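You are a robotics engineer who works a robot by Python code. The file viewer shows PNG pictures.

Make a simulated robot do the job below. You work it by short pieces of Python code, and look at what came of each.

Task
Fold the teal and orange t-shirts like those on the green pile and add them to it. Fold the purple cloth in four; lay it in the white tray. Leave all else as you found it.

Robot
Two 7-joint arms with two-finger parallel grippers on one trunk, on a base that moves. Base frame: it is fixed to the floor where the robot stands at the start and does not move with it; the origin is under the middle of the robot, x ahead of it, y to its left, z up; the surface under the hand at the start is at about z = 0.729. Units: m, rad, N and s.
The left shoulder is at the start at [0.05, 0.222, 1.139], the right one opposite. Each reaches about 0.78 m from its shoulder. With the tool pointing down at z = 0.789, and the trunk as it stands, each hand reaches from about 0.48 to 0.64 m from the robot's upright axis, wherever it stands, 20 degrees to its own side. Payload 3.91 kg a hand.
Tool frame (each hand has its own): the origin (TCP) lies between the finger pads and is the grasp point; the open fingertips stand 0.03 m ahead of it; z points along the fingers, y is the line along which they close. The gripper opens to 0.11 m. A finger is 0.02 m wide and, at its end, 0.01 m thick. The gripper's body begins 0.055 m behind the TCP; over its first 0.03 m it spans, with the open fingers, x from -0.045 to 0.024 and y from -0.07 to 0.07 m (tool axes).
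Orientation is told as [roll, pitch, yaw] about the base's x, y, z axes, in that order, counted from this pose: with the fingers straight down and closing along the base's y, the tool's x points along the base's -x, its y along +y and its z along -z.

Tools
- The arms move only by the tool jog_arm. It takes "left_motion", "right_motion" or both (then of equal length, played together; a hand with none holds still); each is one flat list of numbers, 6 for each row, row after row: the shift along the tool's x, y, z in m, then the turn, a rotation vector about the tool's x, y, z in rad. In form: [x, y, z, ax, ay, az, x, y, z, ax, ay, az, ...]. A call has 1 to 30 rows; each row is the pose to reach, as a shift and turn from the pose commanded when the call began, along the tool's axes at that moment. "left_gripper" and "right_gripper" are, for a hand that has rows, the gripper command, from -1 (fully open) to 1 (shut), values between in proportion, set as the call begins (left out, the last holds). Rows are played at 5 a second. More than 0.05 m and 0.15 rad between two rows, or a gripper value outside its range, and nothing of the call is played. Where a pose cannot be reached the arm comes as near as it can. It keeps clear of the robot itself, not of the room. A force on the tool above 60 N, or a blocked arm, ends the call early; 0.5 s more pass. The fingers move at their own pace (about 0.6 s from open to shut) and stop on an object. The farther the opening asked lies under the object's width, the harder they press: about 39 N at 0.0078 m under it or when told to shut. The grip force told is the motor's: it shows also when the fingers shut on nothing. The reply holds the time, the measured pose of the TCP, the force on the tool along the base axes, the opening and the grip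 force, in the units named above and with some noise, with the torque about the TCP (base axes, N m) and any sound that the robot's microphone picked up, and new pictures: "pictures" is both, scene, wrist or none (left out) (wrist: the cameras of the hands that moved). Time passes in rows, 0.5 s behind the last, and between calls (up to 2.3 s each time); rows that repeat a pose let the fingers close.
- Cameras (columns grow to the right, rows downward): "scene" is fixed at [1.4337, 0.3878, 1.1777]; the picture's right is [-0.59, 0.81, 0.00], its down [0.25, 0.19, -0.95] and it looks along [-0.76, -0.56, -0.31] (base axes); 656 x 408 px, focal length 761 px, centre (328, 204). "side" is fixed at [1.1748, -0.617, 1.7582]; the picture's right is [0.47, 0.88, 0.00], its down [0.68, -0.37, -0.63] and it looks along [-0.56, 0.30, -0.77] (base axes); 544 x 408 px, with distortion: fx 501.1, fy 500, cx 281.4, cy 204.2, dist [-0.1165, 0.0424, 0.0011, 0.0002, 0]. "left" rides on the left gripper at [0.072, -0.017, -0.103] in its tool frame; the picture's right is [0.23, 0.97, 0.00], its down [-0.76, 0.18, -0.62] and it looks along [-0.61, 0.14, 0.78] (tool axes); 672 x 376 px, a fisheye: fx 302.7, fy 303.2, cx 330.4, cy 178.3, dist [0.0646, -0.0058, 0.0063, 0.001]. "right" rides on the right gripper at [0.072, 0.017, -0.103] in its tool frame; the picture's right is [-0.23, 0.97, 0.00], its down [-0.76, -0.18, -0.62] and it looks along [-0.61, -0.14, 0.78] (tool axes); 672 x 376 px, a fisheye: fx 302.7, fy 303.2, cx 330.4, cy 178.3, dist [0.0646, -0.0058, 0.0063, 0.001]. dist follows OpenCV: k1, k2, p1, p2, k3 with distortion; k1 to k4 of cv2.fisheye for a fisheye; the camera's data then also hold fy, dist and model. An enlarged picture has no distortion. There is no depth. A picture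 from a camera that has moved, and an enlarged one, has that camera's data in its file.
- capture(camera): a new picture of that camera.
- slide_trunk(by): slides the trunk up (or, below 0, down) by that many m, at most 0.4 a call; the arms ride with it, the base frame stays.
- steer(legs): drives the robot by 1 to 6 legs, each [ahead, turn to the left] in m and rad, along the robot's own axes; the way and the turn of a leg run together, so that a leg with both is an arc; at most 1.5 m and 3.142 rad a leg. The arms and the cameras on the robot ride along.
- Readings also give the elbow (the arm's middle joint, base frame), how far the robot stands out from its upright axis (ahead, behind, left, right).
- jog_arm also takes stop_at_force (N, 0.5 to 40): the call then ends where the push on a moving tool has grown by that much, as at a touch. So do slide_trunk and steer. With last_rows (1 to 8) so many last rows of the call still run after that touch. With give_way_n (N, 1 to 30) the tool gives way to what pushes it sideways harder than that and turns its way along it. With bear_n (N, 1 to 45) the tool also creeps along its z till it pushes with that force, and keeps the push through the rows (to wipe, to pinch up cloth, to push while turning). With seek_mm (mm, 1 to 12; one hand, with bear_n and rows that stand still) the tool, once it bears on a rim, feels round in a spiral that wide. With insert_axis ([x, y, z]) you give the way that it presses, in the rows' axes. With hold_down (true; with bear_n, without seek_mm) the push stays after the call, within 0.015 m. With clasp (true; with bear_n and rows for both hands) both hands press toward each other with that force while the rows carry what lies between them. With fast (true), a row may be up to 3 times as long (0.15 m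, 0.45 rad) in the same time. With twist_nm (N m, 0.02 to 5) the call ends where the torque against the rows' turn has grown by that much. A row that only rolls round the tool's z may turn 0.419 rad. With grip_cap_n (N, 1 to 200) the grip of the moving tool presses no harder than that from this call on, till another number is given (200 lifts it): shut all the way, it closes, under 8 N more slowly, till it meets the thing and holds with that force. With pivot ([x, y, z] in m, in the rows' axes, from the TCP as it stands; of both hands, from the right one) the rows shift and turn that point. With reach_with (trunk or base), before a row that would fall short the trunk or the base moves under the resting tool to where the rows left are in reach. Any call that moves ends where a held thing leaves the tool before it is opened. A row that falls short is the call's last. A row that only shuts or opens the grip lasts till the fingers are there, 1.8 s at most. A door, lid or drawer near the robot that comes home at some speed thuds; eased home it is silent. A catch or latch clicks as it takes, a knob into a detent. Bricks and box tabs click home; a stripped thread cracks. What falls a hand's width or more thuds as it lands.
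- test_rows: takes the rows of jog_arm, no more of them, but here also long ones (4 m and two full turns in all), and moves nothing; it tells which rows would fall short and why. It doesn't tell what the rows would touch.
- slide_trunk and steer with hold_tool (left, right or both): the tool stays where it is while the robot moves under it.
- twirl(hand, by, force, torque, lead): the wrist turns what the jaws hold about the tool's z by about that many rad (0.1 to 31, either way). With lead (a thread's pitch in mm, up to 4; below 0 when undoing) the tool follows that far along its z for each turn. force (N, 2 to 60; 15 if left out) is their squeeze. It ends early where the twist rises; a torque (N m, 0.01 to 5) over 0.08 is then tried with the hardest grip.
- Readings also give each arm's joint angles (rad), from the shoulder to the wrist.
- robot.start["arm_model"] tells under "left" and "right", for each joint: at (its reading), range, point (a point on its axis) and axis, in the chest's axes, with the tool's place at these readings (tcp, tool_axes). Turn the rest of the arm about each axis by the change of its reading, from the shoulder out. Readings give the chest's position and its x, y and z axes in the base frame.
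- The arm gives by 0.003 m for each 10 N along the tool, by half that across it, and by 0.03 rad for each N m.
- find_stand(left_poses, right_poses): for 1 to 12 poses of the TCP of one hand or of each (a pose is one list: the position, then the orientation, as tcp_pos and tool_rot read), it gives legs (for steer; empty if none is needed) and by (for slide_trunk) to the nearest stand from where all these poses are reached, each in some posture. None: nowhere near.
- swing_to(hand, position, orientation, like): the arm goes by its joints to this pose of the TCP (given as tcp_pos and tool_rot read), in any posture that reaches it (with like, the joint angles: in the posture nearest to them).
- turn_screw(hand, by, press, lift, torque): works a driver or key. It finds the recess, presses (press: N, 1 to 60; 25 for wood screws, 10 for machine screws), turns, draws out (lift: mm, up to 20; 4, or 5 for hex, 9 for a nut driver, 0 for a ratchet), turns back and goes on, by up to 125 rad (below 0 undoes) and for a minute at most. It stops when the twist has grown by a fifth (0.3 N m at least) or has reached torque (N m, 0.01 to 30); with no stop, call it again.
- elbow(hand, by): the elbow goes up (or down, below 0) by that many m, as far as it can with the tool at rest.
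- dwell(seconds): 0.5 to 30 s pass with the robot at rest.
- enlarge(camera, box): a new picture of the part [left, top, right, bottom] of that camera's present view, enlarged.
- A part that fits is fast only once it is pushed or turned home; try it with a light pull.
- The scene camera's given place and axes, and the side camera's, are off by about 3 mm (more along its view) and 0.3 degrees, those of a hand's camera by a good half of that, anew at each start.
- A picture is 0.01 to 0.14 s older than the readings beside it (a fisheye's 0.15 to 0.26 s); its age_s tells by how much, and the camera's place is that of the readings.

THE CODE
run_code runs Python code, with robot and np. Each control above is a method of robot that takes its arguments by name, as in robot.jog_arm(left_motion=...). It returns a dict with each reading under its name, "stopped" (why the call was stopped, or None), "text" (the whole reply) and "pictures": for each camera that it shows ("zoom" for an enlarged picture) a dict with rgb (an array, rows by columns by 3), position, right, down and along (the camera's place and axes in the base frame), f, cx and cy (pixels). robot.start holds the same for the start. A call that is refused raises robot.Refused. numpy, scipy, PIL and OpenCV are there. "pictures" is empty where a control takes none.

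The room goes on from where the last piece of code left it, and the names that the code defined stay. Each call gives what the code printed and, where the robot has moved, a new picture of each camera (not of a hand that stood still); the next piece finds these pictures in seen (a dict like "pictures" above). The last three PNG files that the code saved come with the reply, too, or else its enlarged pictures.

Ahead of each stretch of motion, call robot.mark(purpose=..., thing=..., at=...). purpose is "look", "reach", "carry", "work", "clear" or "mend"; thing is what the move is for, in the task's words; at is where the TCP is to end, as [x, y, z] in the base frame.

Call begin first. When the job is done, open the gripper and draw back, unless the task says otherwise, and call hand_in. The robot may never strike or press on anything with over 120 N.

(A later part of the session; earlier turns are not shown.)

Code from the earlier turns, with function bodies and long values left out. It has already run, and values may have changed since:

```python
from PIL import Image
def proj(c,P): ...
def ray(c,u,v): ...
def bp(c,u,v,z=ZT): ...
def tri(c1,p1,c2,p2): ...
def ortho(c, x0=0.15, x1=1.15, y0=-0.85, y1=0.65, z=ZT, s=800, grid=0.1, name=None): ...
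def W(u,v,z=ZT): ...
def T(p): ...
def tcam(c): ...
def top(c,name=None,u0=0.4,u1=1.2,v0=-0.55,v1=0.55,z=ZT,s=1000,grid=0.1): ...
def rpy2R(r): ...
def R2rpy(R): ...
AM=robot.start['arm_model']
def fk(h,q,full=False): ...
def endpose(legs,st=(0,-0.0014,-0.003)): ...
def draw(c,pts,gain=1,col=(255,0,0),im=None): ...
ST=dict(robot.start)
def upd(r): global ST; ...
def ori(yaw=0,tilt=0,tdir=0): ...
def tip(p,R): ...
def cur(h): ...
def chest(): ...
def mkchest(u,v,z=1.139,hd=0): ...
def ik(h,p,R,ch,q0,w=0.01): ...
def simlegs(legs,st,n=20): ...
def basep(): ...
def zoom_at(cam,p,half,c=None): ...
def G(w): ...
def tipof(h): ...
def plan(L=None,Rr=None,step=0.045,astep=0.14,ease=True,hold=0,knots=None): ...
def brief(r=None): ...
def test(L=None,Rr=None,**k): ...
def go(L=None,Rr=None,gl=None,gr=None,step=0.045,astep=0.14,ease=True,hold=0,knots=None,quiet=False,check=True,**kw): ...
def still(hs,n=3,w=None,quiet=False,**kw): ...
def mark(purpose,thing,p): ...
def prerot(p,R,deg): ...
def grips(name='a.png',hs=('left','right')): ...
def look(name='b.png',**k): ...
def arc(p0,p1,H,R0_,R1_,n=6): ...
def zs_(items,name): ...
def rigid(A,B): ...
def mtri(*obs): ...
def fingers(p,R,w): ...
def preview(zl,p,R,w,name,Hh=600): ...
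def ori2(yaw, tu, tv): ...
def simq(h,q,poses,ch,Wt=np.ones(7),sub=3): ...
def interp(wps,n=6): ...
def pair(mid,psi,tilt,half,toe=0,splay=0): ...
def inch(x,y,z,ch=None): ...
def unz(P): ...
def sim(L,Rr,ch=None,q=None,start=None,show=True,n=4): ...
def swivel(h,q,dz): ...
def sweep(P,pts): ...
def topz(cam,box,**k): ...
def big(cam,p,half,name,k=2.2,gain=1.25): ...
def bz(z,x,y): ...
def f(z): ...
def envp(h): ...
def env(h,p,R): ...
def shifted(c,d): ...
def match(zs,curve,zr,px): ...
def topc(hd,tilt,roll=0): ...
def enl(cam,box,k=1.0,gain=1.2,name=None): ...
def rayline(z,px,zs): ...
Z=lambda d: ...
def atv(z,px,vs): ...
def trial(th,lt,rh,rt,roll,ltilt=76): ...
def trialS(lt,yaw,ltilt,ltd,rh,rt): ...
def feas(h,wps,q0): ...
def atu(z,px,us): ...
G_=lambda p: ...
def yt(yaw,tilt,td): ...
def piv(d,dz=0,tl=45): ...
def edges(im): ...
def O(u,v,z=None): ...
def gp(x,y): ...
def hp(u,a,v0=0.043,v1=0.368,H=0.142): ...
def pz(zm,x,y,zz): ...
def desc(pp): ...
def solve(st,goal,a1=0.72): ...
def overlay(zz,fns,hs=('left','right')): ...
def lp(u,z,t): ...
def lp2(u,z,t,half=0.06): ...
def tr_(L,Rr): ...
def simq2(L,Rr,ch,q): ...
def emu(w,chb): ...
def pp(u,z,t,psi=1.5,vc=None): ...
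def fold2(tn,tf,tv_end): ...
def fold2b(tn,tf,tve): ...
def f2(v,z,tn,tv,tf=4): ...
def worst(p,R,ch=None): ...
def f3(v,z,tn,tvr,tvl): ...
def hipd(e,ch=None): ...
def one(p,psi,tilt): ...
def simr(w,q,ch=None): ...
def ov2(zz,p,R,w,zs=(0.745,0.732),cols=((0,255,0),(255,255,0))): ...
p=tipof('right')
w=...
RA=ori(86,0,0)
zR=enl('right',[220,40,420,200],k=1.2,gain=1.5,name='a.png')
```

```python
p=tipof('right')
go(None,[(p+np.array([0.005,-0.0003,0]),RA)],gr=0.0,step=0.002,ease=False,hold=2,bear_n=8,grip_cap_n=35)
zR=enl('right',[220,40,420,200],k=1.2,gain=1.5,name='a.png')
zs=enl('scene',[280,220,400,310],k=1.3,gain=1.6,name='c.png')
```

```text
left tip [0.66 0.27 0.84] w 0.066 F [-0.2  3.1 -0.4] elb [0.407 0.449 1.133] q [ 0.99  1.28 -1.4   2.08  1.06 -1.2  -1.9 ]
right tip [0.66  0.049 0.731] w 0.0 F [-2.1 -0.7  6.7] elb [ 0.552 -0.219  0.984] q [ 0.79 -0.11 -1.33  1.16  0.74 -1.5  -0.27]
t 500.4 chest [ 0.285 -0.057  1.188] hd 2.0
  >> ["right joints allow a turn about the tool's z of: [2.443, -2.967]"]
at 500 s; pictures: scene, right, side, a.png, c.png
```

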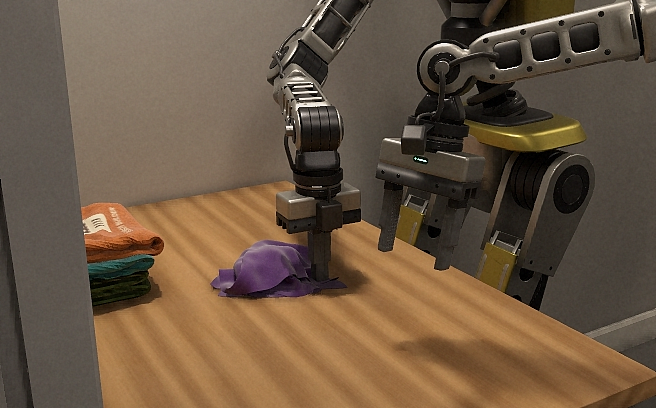

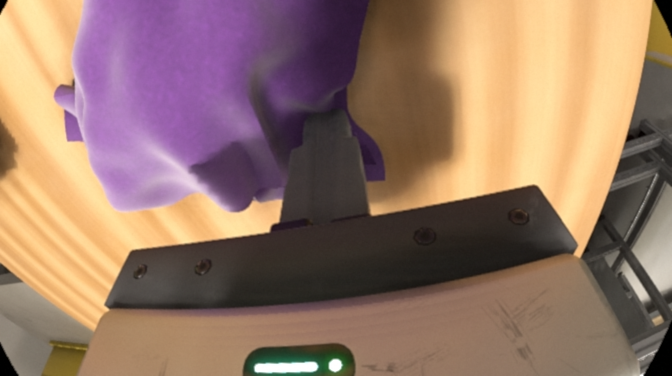

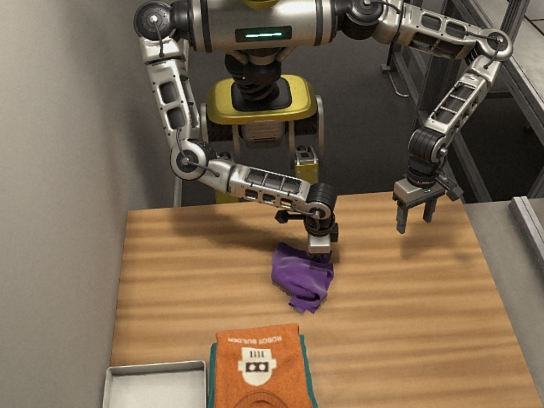

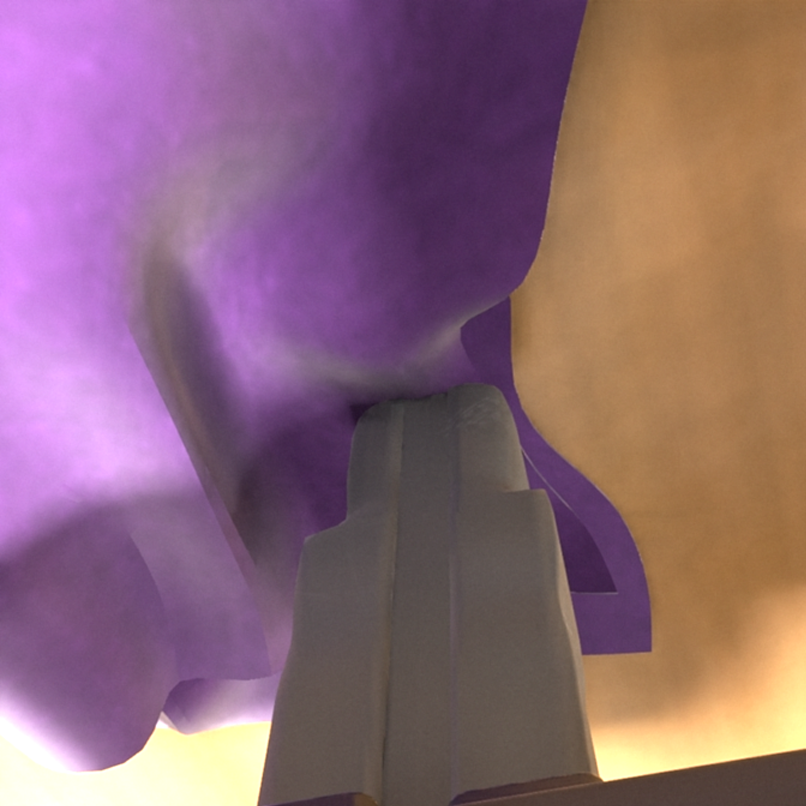

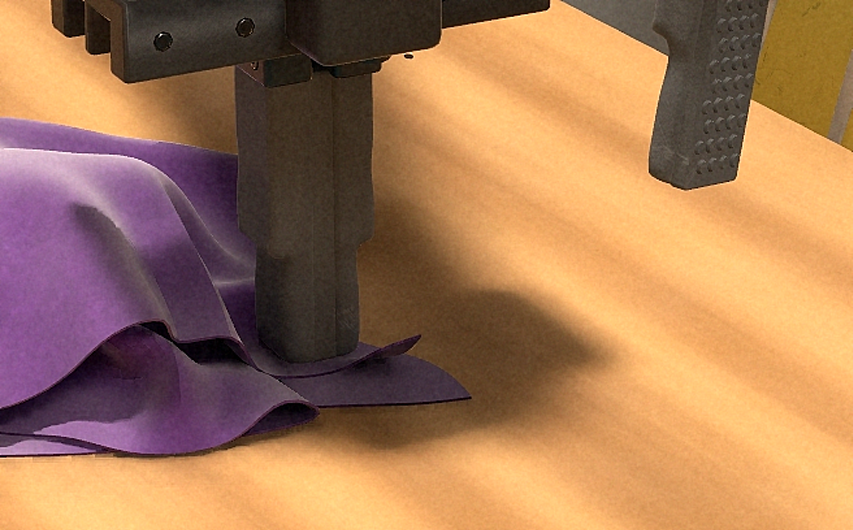

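```python
RA=ori(86,-1,0)
go(None,[((0.659,0.049,0.741),ori(86,0,0)),((0.652,0.052,0.752),RA)],gr=0.05,step=0.02,ease=False,hold=1)
zR=enl('right',[220,30,440,200],k=1.3,gain=1.5)
Image.fromarray(ov2(zR,(0.652,0.052),RA,0.05,zs=(0.74,0.731))).save('a.png')
zs=enl('scene',[280,220,400,310],k=1.3,gain=1.6,name='c.png')
```

```text
left tip [0.66  0.271 0.84 ] w 0.066 F [-0.4  2.5 -0.1] elb [0.407 0.449 1.133] q [ 0.99  1.28 -1.4   2.08  1.06 -1.2  -1.9 ]
right tip [0.653 0.051 0.749] w 0.0499 F [ 0.  -0.5 -1.3] elb [ 0.554 -0.218  0.987] q [ 0.8  -0.11 -1.32  1.21  0.75 -1.57 -0.24]
t 501.4 chest [ 0.285 -0.057  1.188] hd 2.0
  >> ["right joints allow a turn about the tool's z of: [2.443, -2.967]"]
at 501 s; pictures: scene, right, side, a.png, c.png
```

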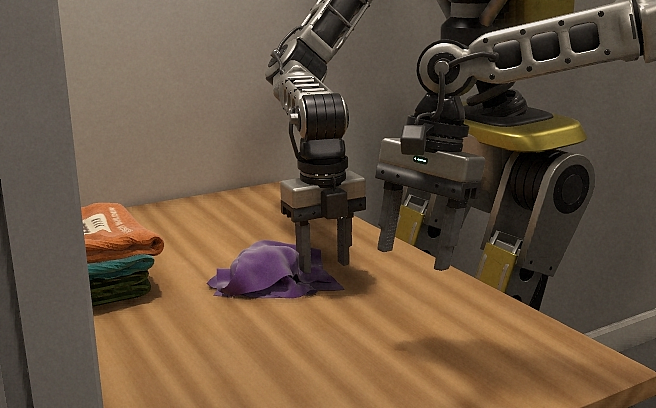

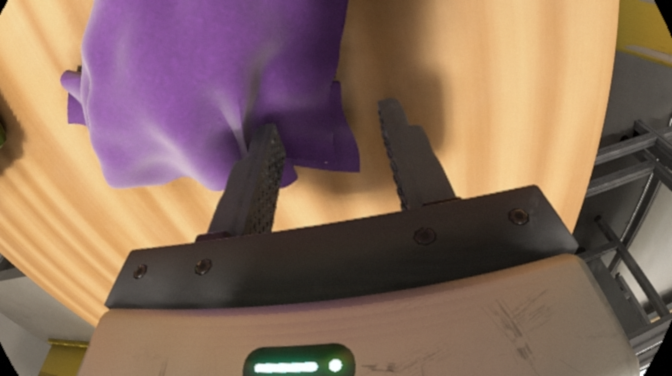

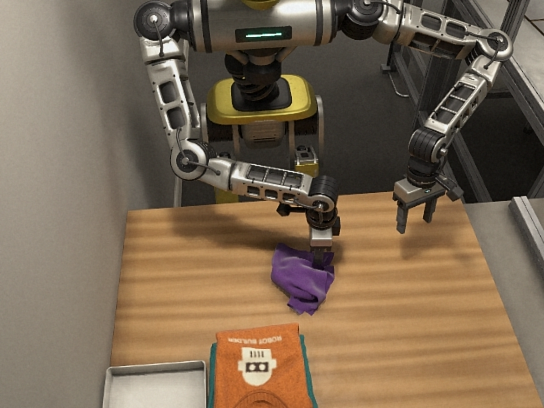

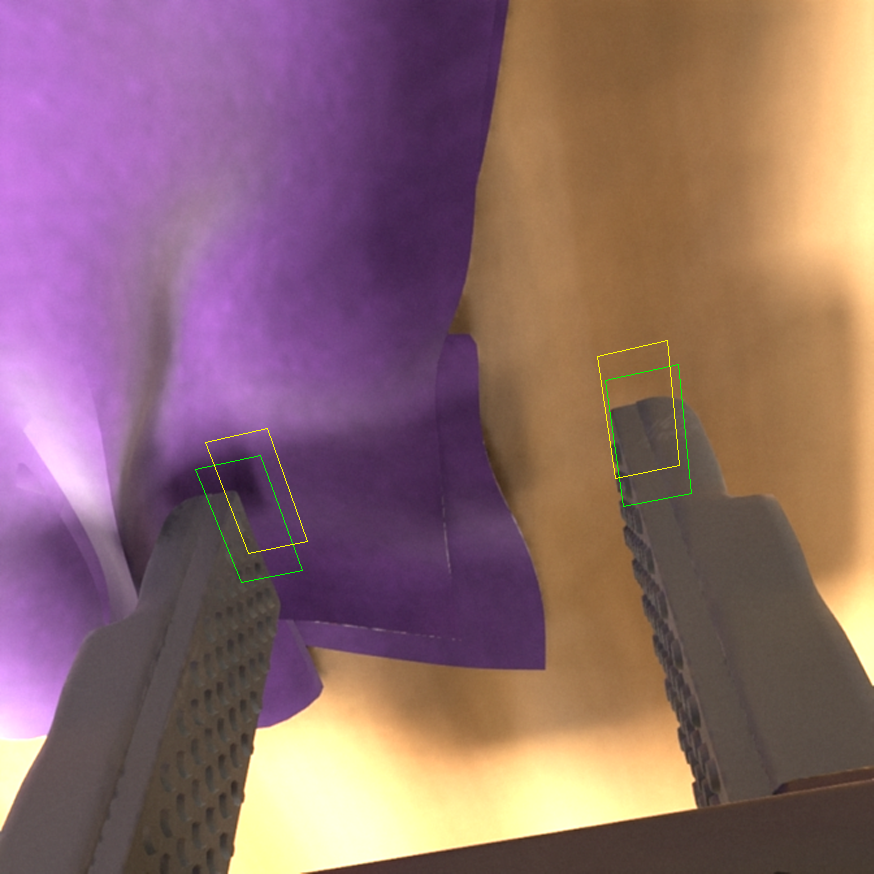

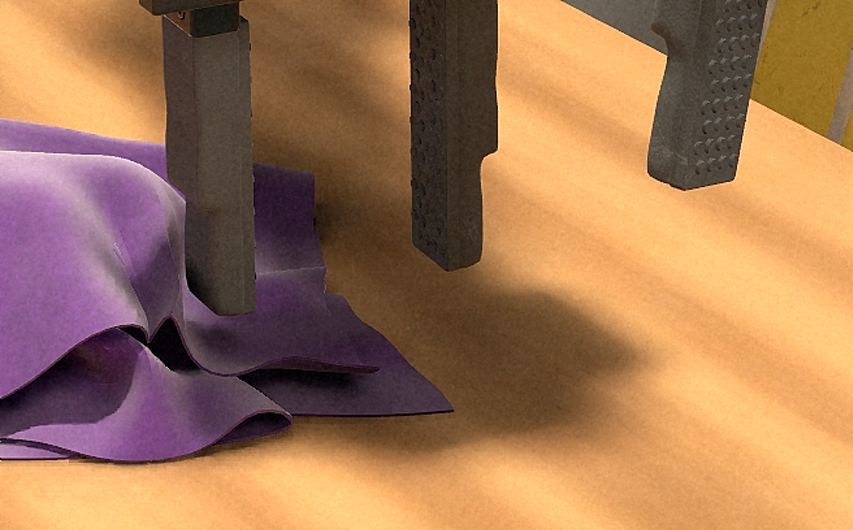

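```python
RA=ori(88,-0.7,0)
go(None,[((0.660,0.058,0.746),RA),((0.661,0.059,0.736),RA)],step=0.012,ease=False,quiet=True)
r=still(['right'],n=3,bear_n=7)
zR=enl('right',[220,30,440,200],k=1.3,gain=1.5,name='a.png')
zs=enl('scene',[280,220,400,310],k=1.3,gain=1.6,name='c.png')
```

```text
left tip [0.66 0.27 0.84] w 0.066 F [-0.6  2.5  0. ] elb [0.407 0.449 1.134] q [ 0.99  1.28 -1.4   2.08  1.06 -1.19 -1.9 ]
right tip [0.661 0.059 0.732] w 0.0496 F [-2.2 -1.8  9.7] elb [ 0.552 -0.205  0.989] q [ 0.8  -0.16 -1.34  1.09  0.75 -1.5  -0.32]
t 503.1 chest [ 0.284 -0.058  1.188] hd 2.0
  >> ["right joints allow a turn about the tool's z of: [2.618, -2.793]"]
at 503 s; pictures: scene, right, side, a.png, c.png
```

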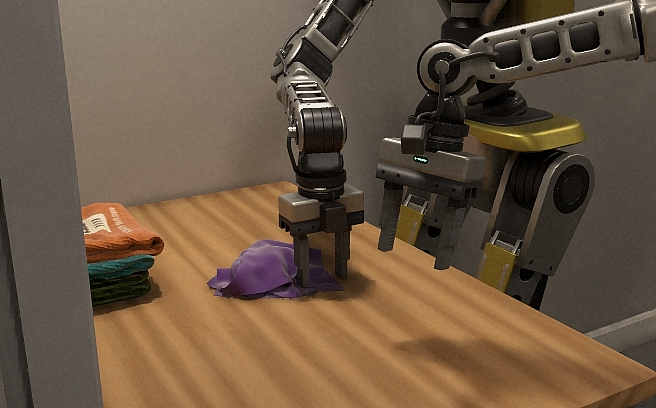

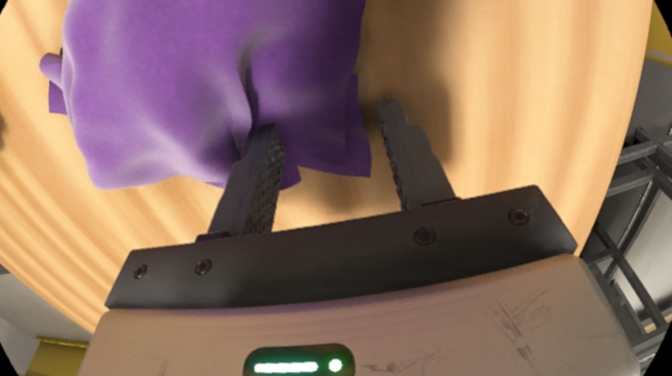

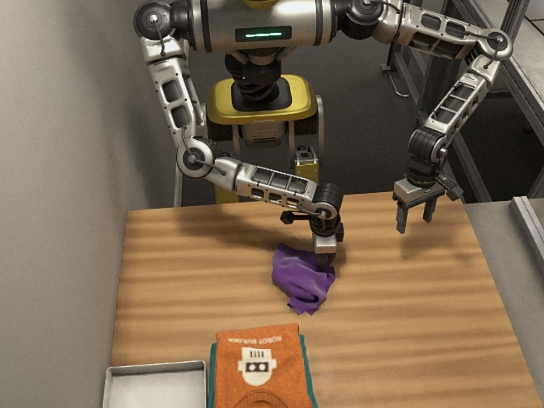

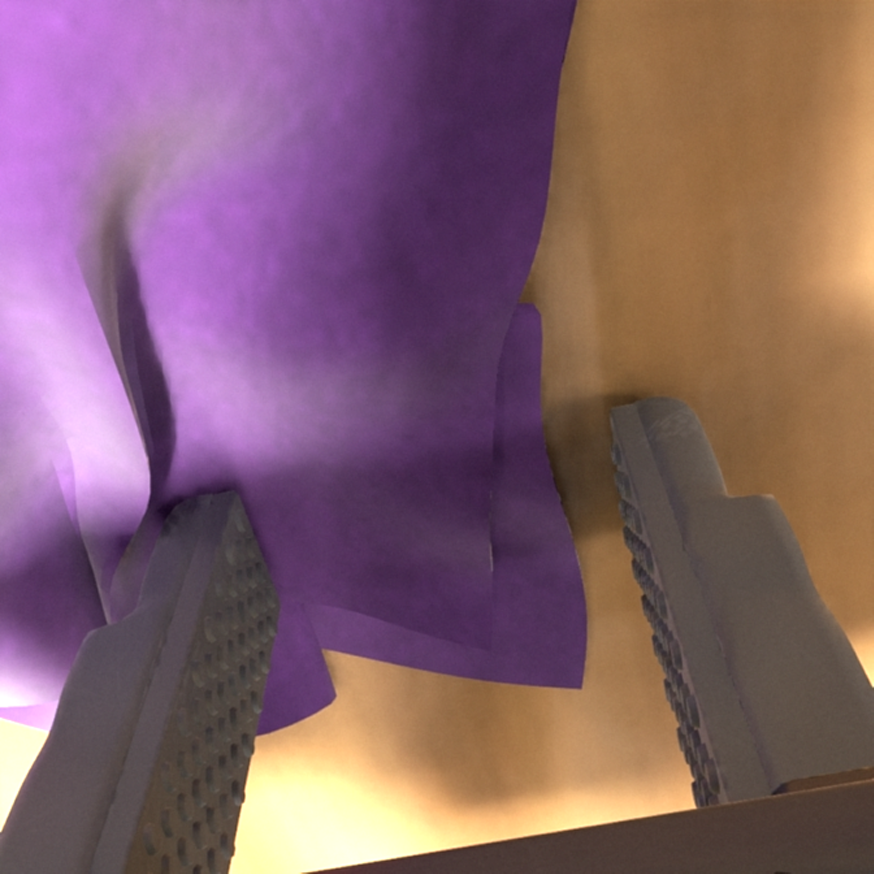

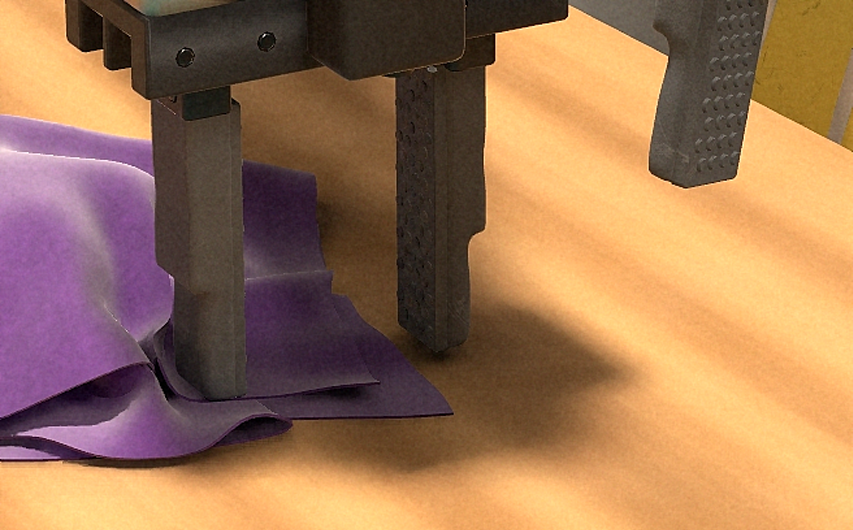

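```python
Bh=pz(zR,583,688,0.7305); Bs=pz(zs,453,413,0.7305); off=Bh-Bs; print(Bh,Bs,off)
def tri2(ph,ps,zh=None,zc=None,off=off):
    zh=zh or zR; zc=zc or zs
    best=[]
    for z in np.arange(0.728,0.77,0.0005):
        c,p=bz(zh,*ph); a=T(bp(c,p[0],p[1],z)); c,p=bz(zc,*ps); b=T(bp(c,p[0],p[1],z))+off
        best.append((np.linalg.norm(a-b),*a))
    return np.round(min(best),4)
print('A',tri2((492,645),(381,383)))
print('B bump',tri2((540,308),(345,297)))
for q in [(545,450),(560,510),(578,570)]: print(pz(zR,*q,0.732))
print(ST['right_ft_torque'])
```

```text
[0.648 0.098 0.73 ] [0.654 0.089 0.73 ] [-0.006  0.009  0.   ]
A [0.001 0.66  0.083 0.735]
B bump [0.002 0.642 0.035 0.736]
[0.646 0.055 0.732]
[0.645 0.065 0.732]
[0.645 0.075 0.732]
[-0.27, -0.36, -0.09]
at 503 s; pictures: none, as the robot has not moved
```

```python
RA=ori(88,-2.4,0)
p=tipof('right')
go(None,[(p+np.array([0.001,0,0.0009]),RA)],step=0.005,ease=False,quiet=True,bear_n=7)
p=tipof('right')
go(None,[(p+np.array([0.013,-0.0004,-0.0005]),RA)],gr=0.018,step=0.0045,ease=False,hold=1,bear_n=7)
zR=enl('right',[220,30,440,200],k=1.3,gain=1.5,name='a.png')
zs=enl('scene',[280,220,400,310],k=1.3,gain=1.6,name='c.png')
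```

```text
left tip [0.66 0.27 0.84] w 0.066 F [-0.5  2.5  0. ] elb [0.407 0.449 1.133] q [ 0.99  1.28 -1.4   2.08  1.06 -1.2  -1.9 ]
right tip [0.676 0.06  0.733] w 0.0174 F [ 0.8 -0.   6.6] elb [ 0.556 -0.194  0.997] q [ 0.83 -0.2  -1.3   0.97  0.79 -1.48 -0.39]
t 505.3 chest [ 0.285 -0.057  1.188] hd 2.0
  >> ["right joints allow a turn about the tool's z of: [3.491, -2.618]"]
at 505 s; pictures: scene, right, side, a.png, c.png
```

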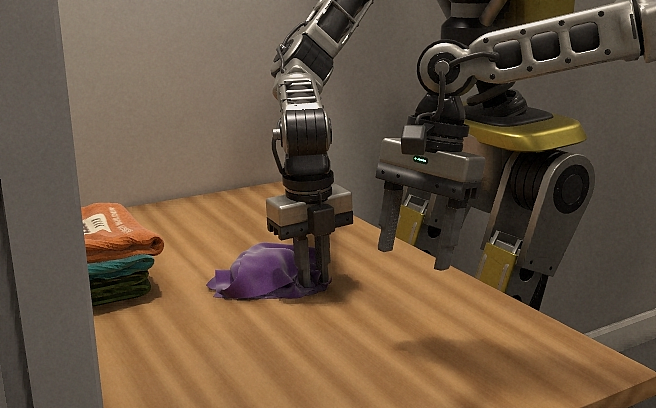

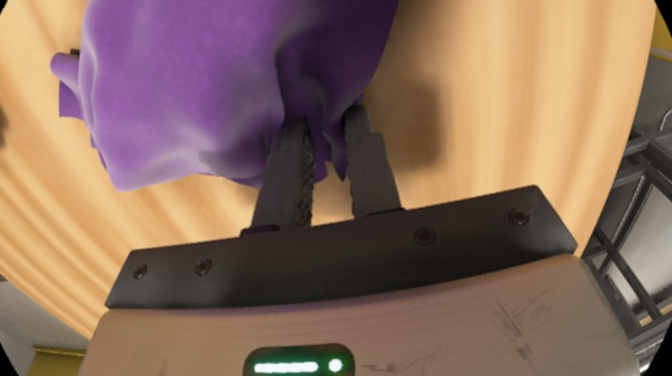

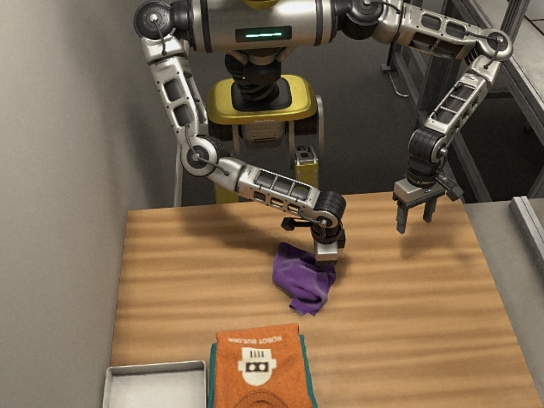

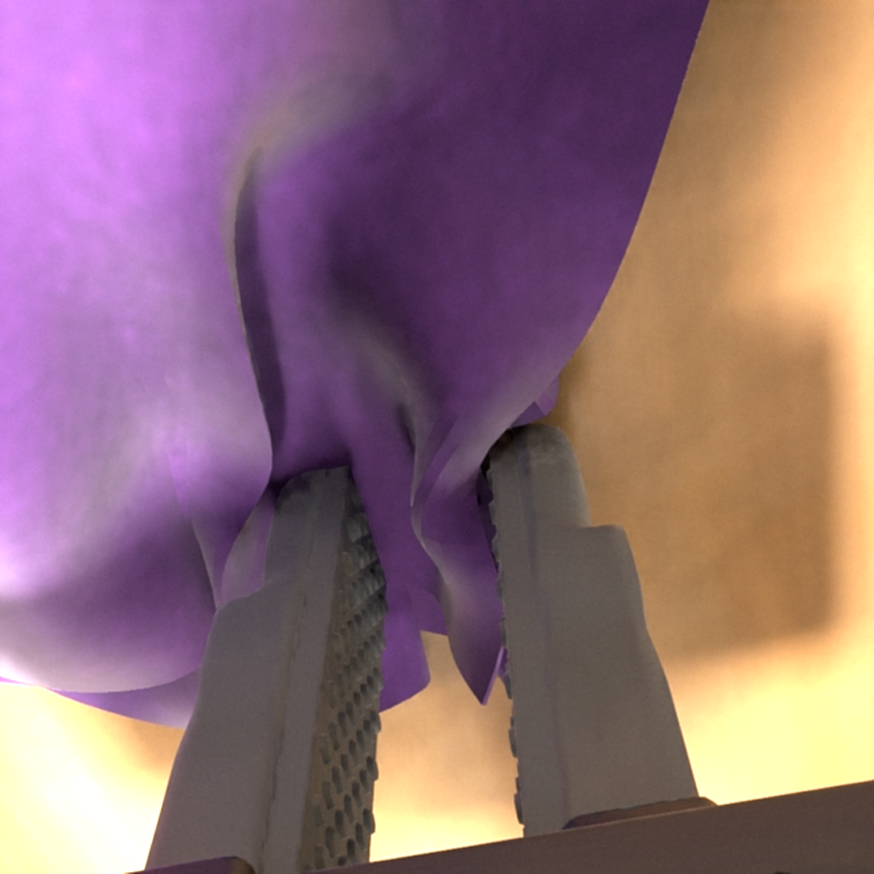

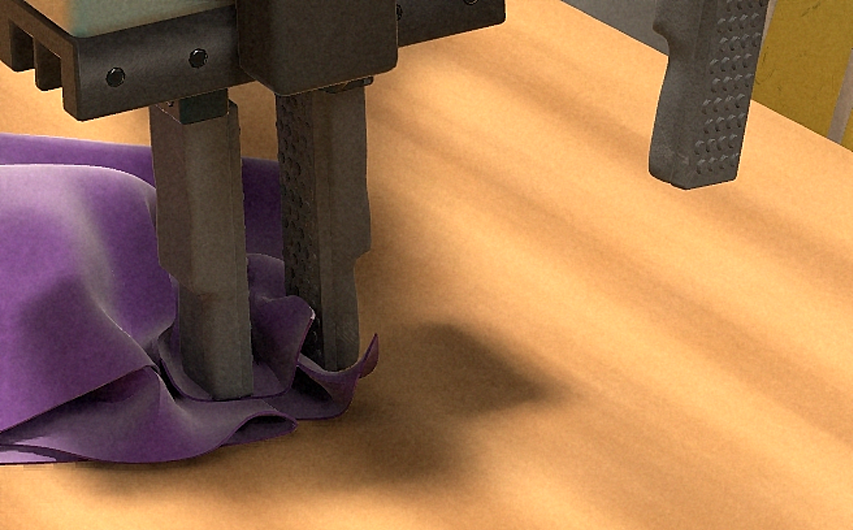

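```python
zs=enl('scene',[296,250,356,304],k=1.5,gain=2.2,name='c.png')
zR=enl('right',[290,80,390,190],k=1.3,gain=2.0,name='a.png')
zp=enl('side',[295,240,355,290],k=1.3,gain=2,name='b.png')
```

```text
at 505 s; pictures: c.png, a.png, b.png
```

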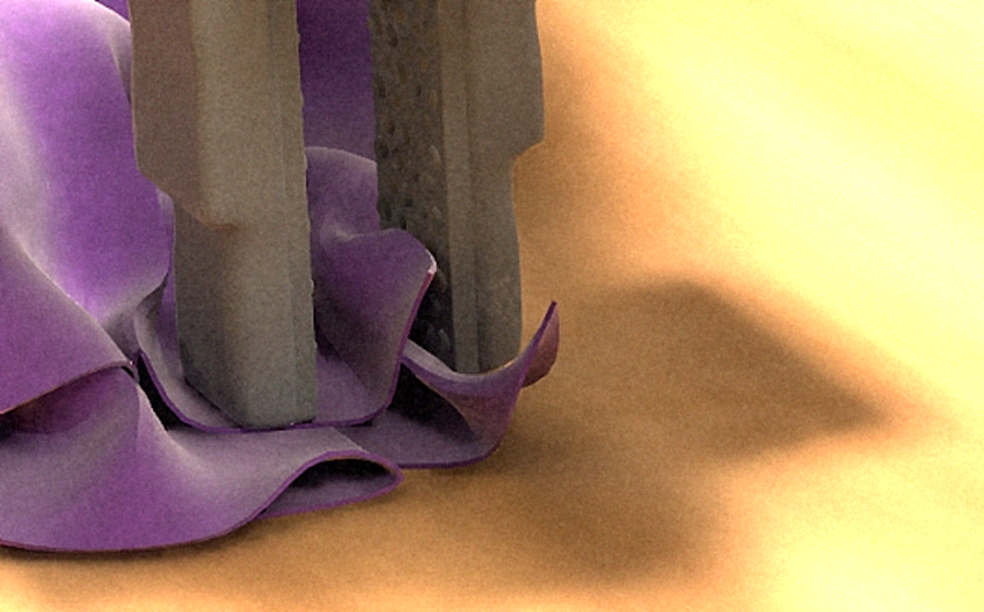

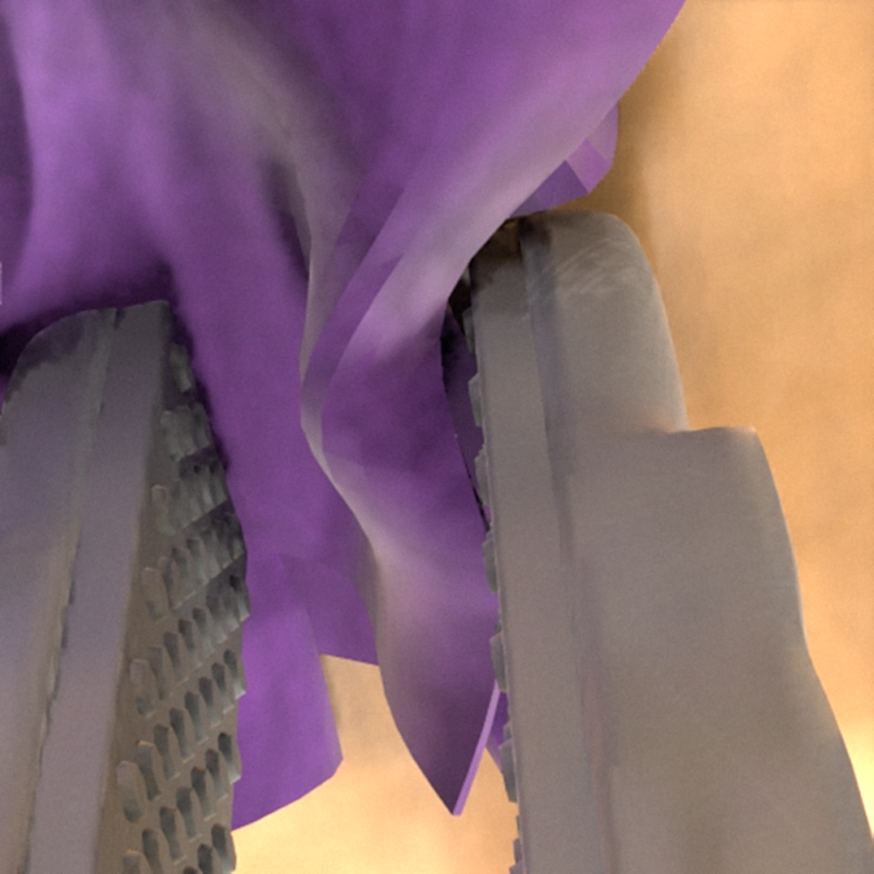

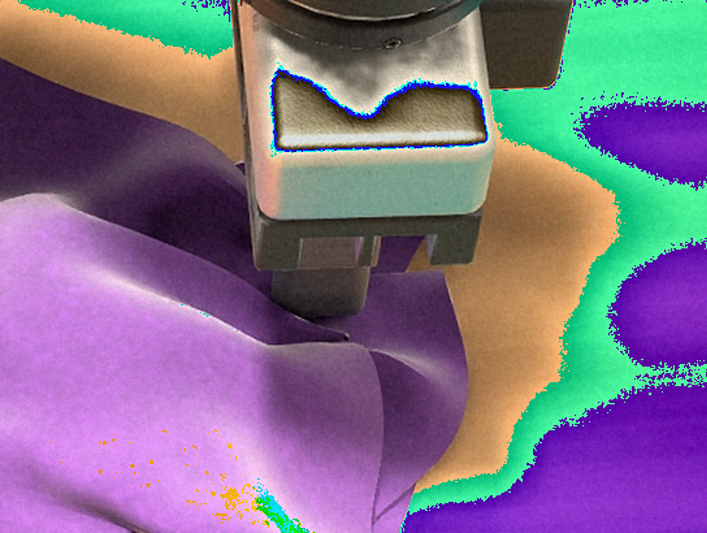

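```python
p=tipof('right')
go(None,[(p+np.array([0.0,0.002,0.004]),RA),(p+np.array([0.0,0.007,0.008]),RA)],gr=0.0135,step=0.005,ease=False,hold=1)
zs=enl('scene',[296,245,356,304],k=1.5,gain=2.2,name='c.png')
zR=enl('right',[290,80,390,190],k=1.3,gain=2.0,name='a.png')
```

```text
left tip [0.66 0.27 0.84] w 0.066 F [-0.5  2.5  0. ] elb [0.407 0.449 1.133] q [ 0.99  1.28 -1.4   2.08  1.06 -1.2  -1.9 ]
right tip [0.675 0.066 0.737] w 0.0124 F [-0.2 -0.5 -2.1] elb [ 0.556 -0.187  1.001] q [ 0.84 -0.22 -1.3   0.95  0.79 -1.5  -0.39]
t 506.3 chest [ 0.285 -0.057  1.188] hd 2.0
  >> ["right joints allow a turn about the tool's z of: [3.142, -2.618]"]
at 506 s; pictures: scene, right, side, c.png, a.png
```

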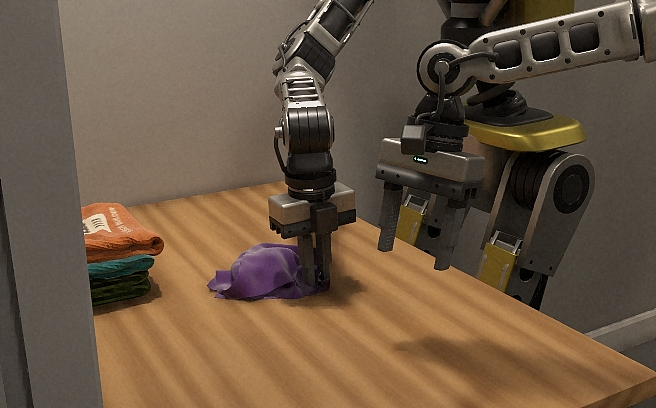

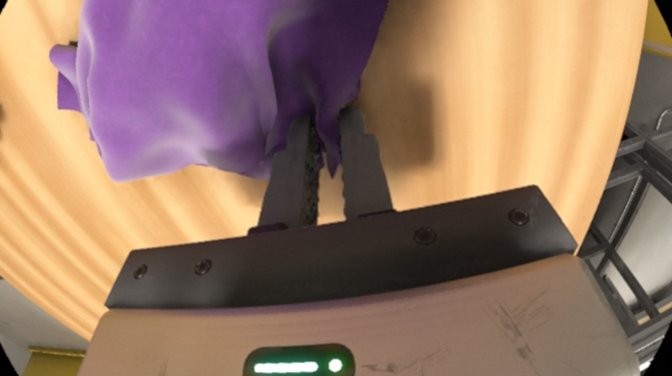

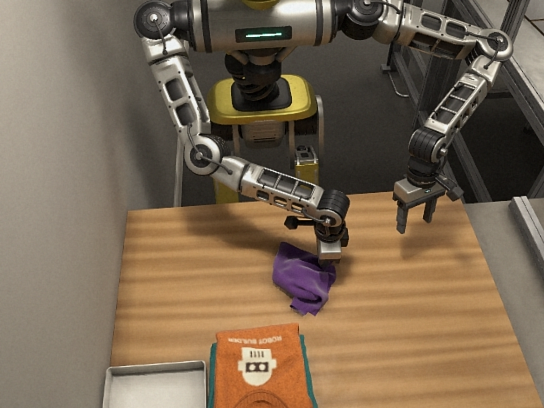

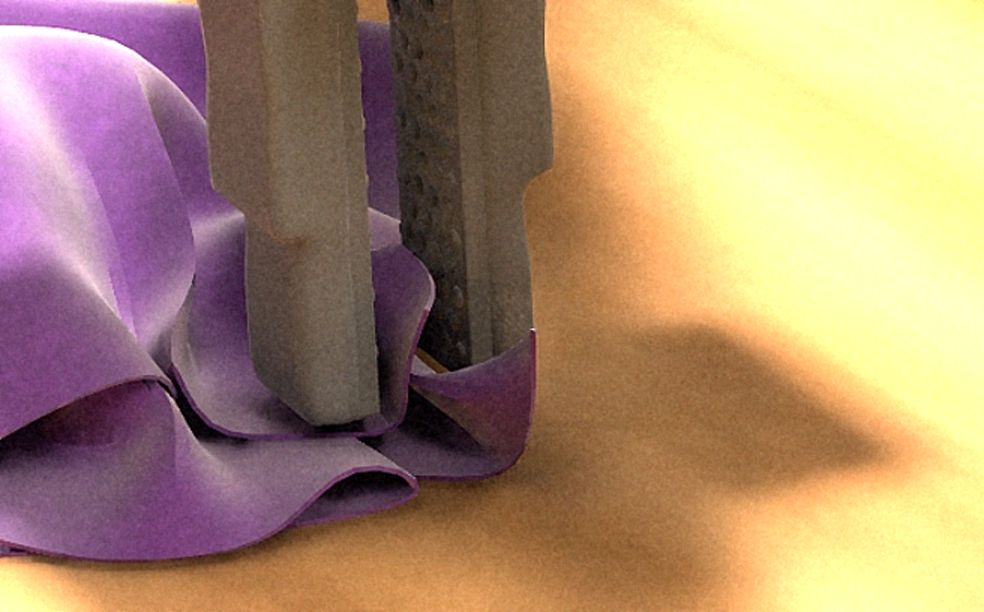

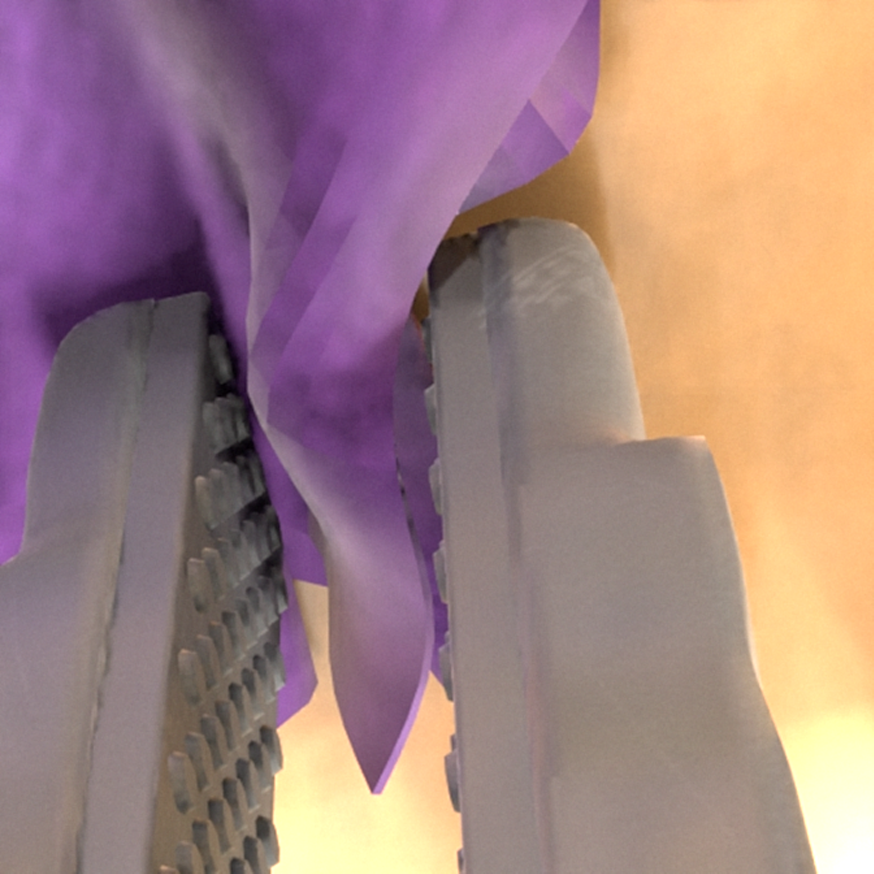

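```python
p=tipof('right')
go(None,[(p+np.array([0.0005,0.001,0.006]),RA)],step=0.005,ease=False,hold=1)
zs=enl('scene',[296,245,356,304],k=1.5,gain=2.2,name='c.png')
zR=enl('right',[290,80,390,190],k=1.3,gain=2.0,name='a.png')
```

```text
left tip [0.66  0.271 0.84 ] w 0.066 F [-0.7  2.4 -0.2] elb [0.407 0.449 1.133] q [ 0.99  1.28 -1.4   2.08  1.06 -1.2  -1.9 ]
right tip [0.675 0.067 0.743] w 0.0124 F [-0.1  0.3 -2.1] elb [ 0.558 -0.191  1.   ] q [ 0.84 -0.21 -1.29  0.99  0.79 -1.5  -0.38]
t 507.2 chest [ 0.285 -0.057  1.188] hd 2.0
  >> ["right joints allow a turn about the tool's z of: [3.142, -2.793]"]
at 507 s; pictures: scene, right, side, c.png, a.png
```

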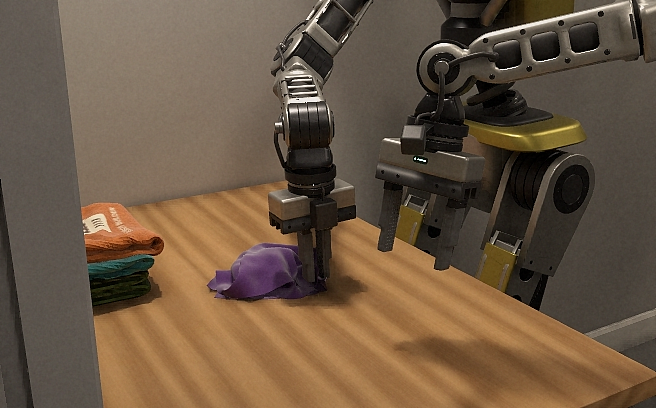

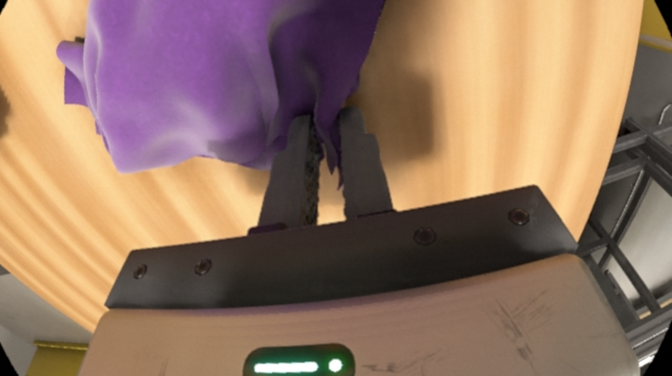

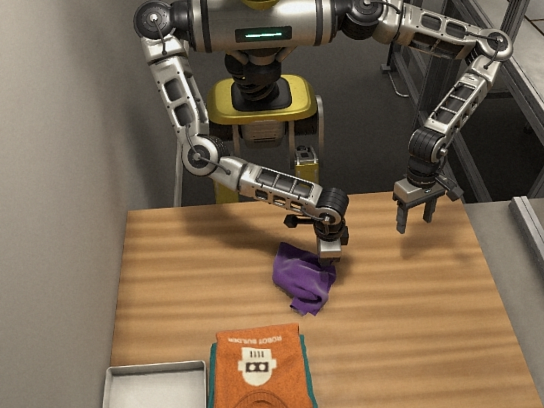

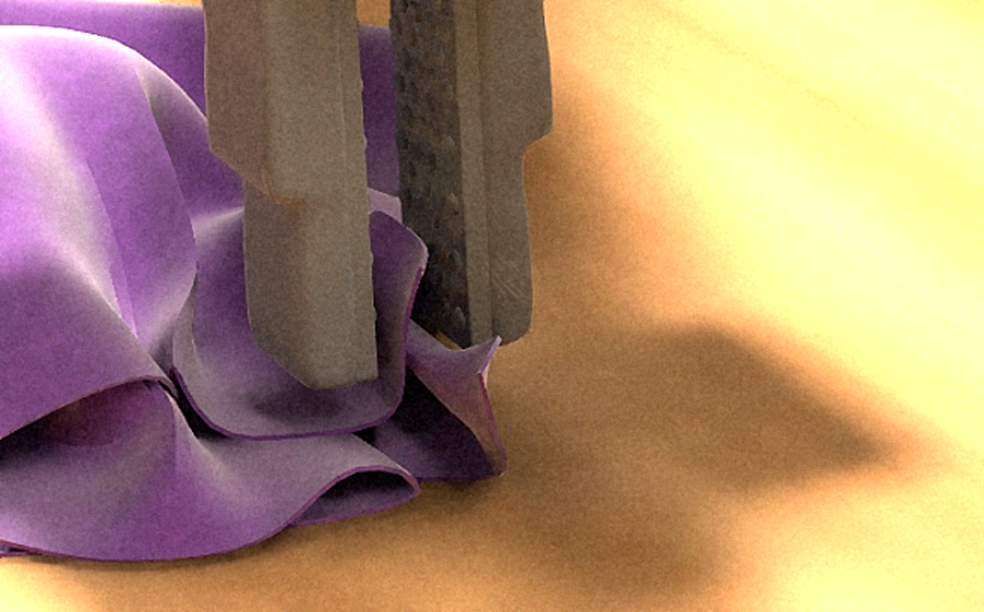

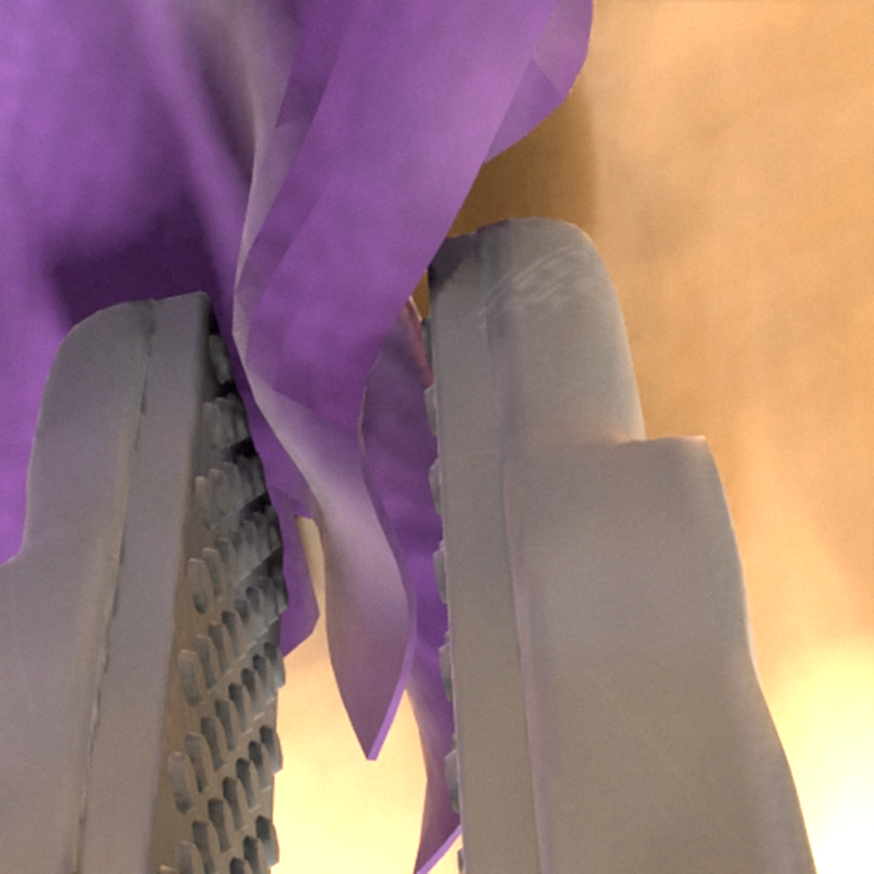

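```python
p=tipof('right')
go(None,[(p+np.array([-0.006,0.0,0.004]),RA)],step=0.005,ease=False,hold=1)
zs=enl('scene',[296,245,356,304],k=1.5,gain=2.2,name='c.png')
zR=enl('right',[290,80,390,190],k=1.3,gain=2.0,name='a.png')
```

```text
left tip [0.66 0.27 0.84] w 0.066 F [-0.5  2.4 -0.1] elb [0.407 0.449 1.133] q [ 0.99  1.28 -1.4   2.08  1.06 -1.2  -1.9 ]
right tip [0.669 0.066 0.747] w 0.0124 F [-0.1 -0.2 -1.1] elb [ 0.557 -0.195  0.998] q [ 0.83 -0.19 -1.3   1.04  0.78 -1.53 -0.35]
t 507.9 chest [ 0.285 -0.057  1.188] hd 2.0
  >> ["right joints allow a turn about the tool's z of: [3.142, -2.793]"]
at 508 s; pictures: scene, right, side, c.png, a.png
```

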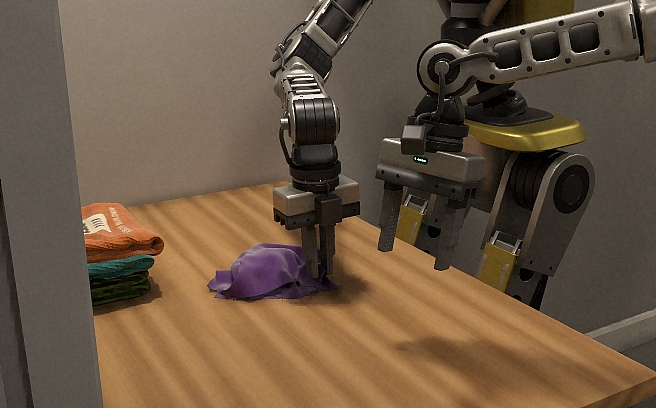

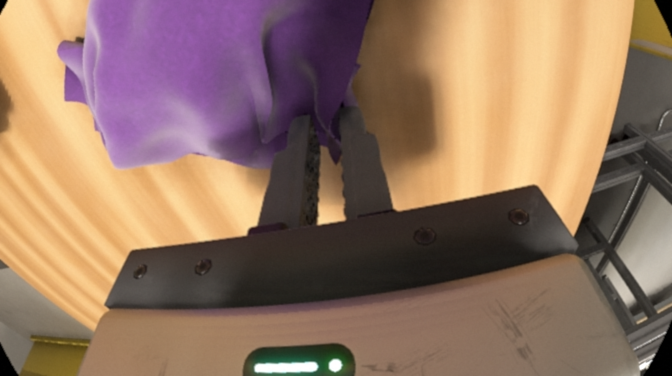

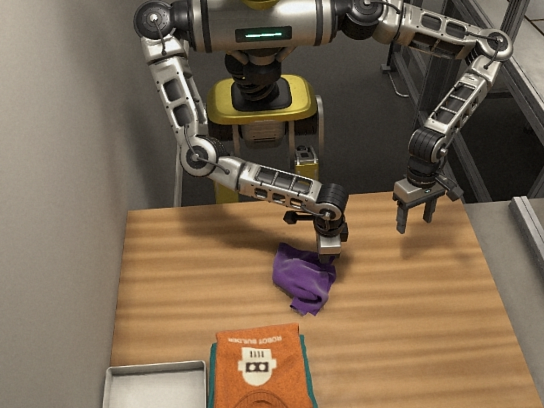

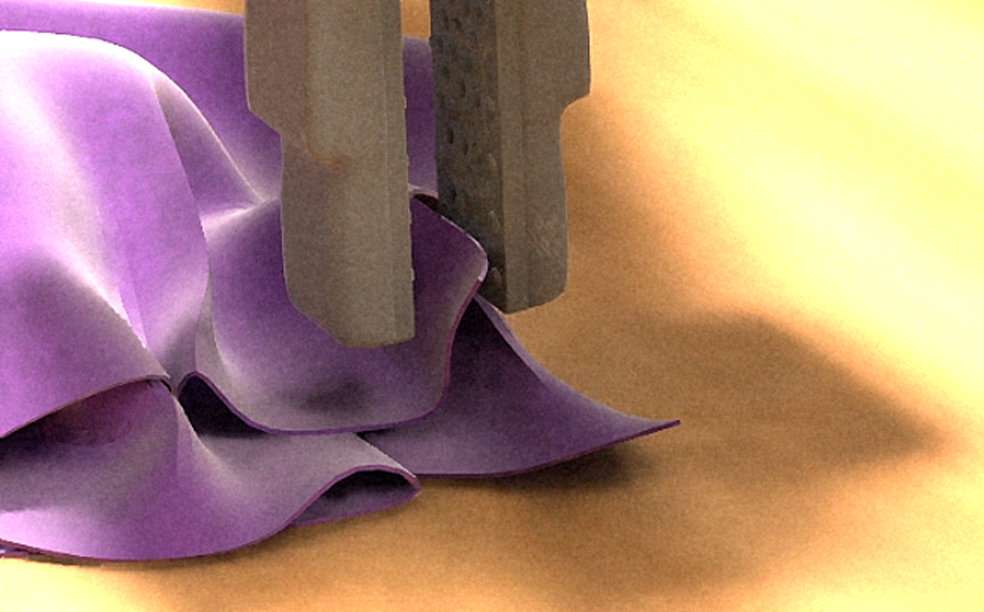

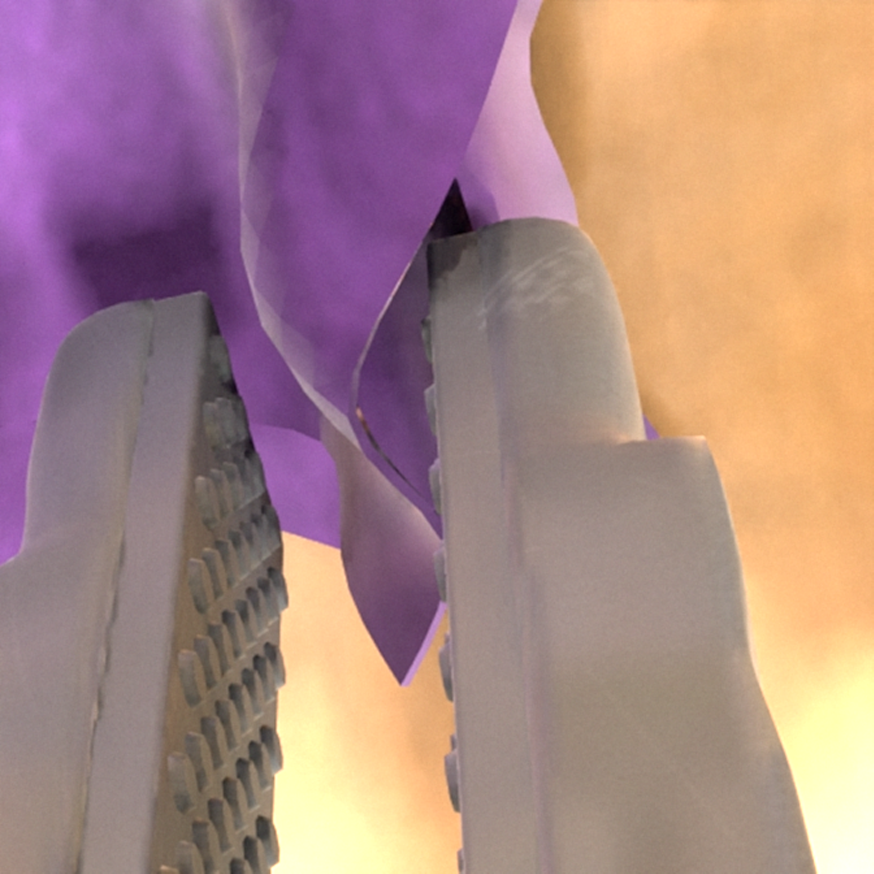

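```python
r=still(['right'],n=3,w=0.0,grip_cap_n=35)
zs=enl('scene',[296,245,356,304],k=1.5,gain=2.2,name='c.png')
zR=enl('right',[290,80,390,190],k=1.3,gain=2.0,name='a.png')
w=[((0.66,0.05,0.78),ori(80)),((0.66,-0.02,0.82),ori(20,8,0)),((0.66,-0.08,0.82),ori(-40,12,0)),((0.66,-0.125,0.81),ori(-90,15,0))]
simr(w,ST['right_joint angles']);
```

```text
left tip [0.66 0.27 0.84] w 0.066 F [-0.5  2.3 -0.1] elb [0.407 0.449 1.133] q [ 0.99  1.28 -1.4   2.08  1.06 -1.2  -1.9 ]
right tip [0.67  0.066 0.747] w 0.0015 F [-0.1 -0.2 -0.8] elb [ 0.557 -0.194  0.998] q [ 0.83 -0.19 -1.3   1.04  0.78 -1.53 -0.36]
t 509.1 chest [ 0.285 -0.057  1.188] hd 2.0
  >> ["right joints allow a turn about the tool's z of: [3.142, -2.793]"]
[0.66 0.05 0.78] q [ 0.82 -0.1  -1.27  1.28  0.75 -1.65 -0.13] elb [ 0.561 -0.221  0.992] hip 0.320 worst -0.229 err 0.000
[ 0.66 -0.02  0.82] q [ 0.63  0.07 -1.06  1.71  0.48 -1.88  0.84] elb [ 0.526 -0.276  0.953] hip 0.325 worst -0.308 err 0.000
[ 0.66 -0.08  0.82] q [ 0.36  0.11 -0.8   1.92  0.19 -1.94  1.59] elb [ 0.461 -0.292  0.914] hip 0.293 worst -0.368 err 0.000
[ 0.66  -0.125  0.81 ] q [ 0.12  0.05 -0.56  2.03 -0.04 -1.89  2.16] elb [ 0.396 -0.28   0.894] hip 0.249 worst -0.411 err 0.000
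at 509 s; pictures: scene, right, side, c.png, a.png
```

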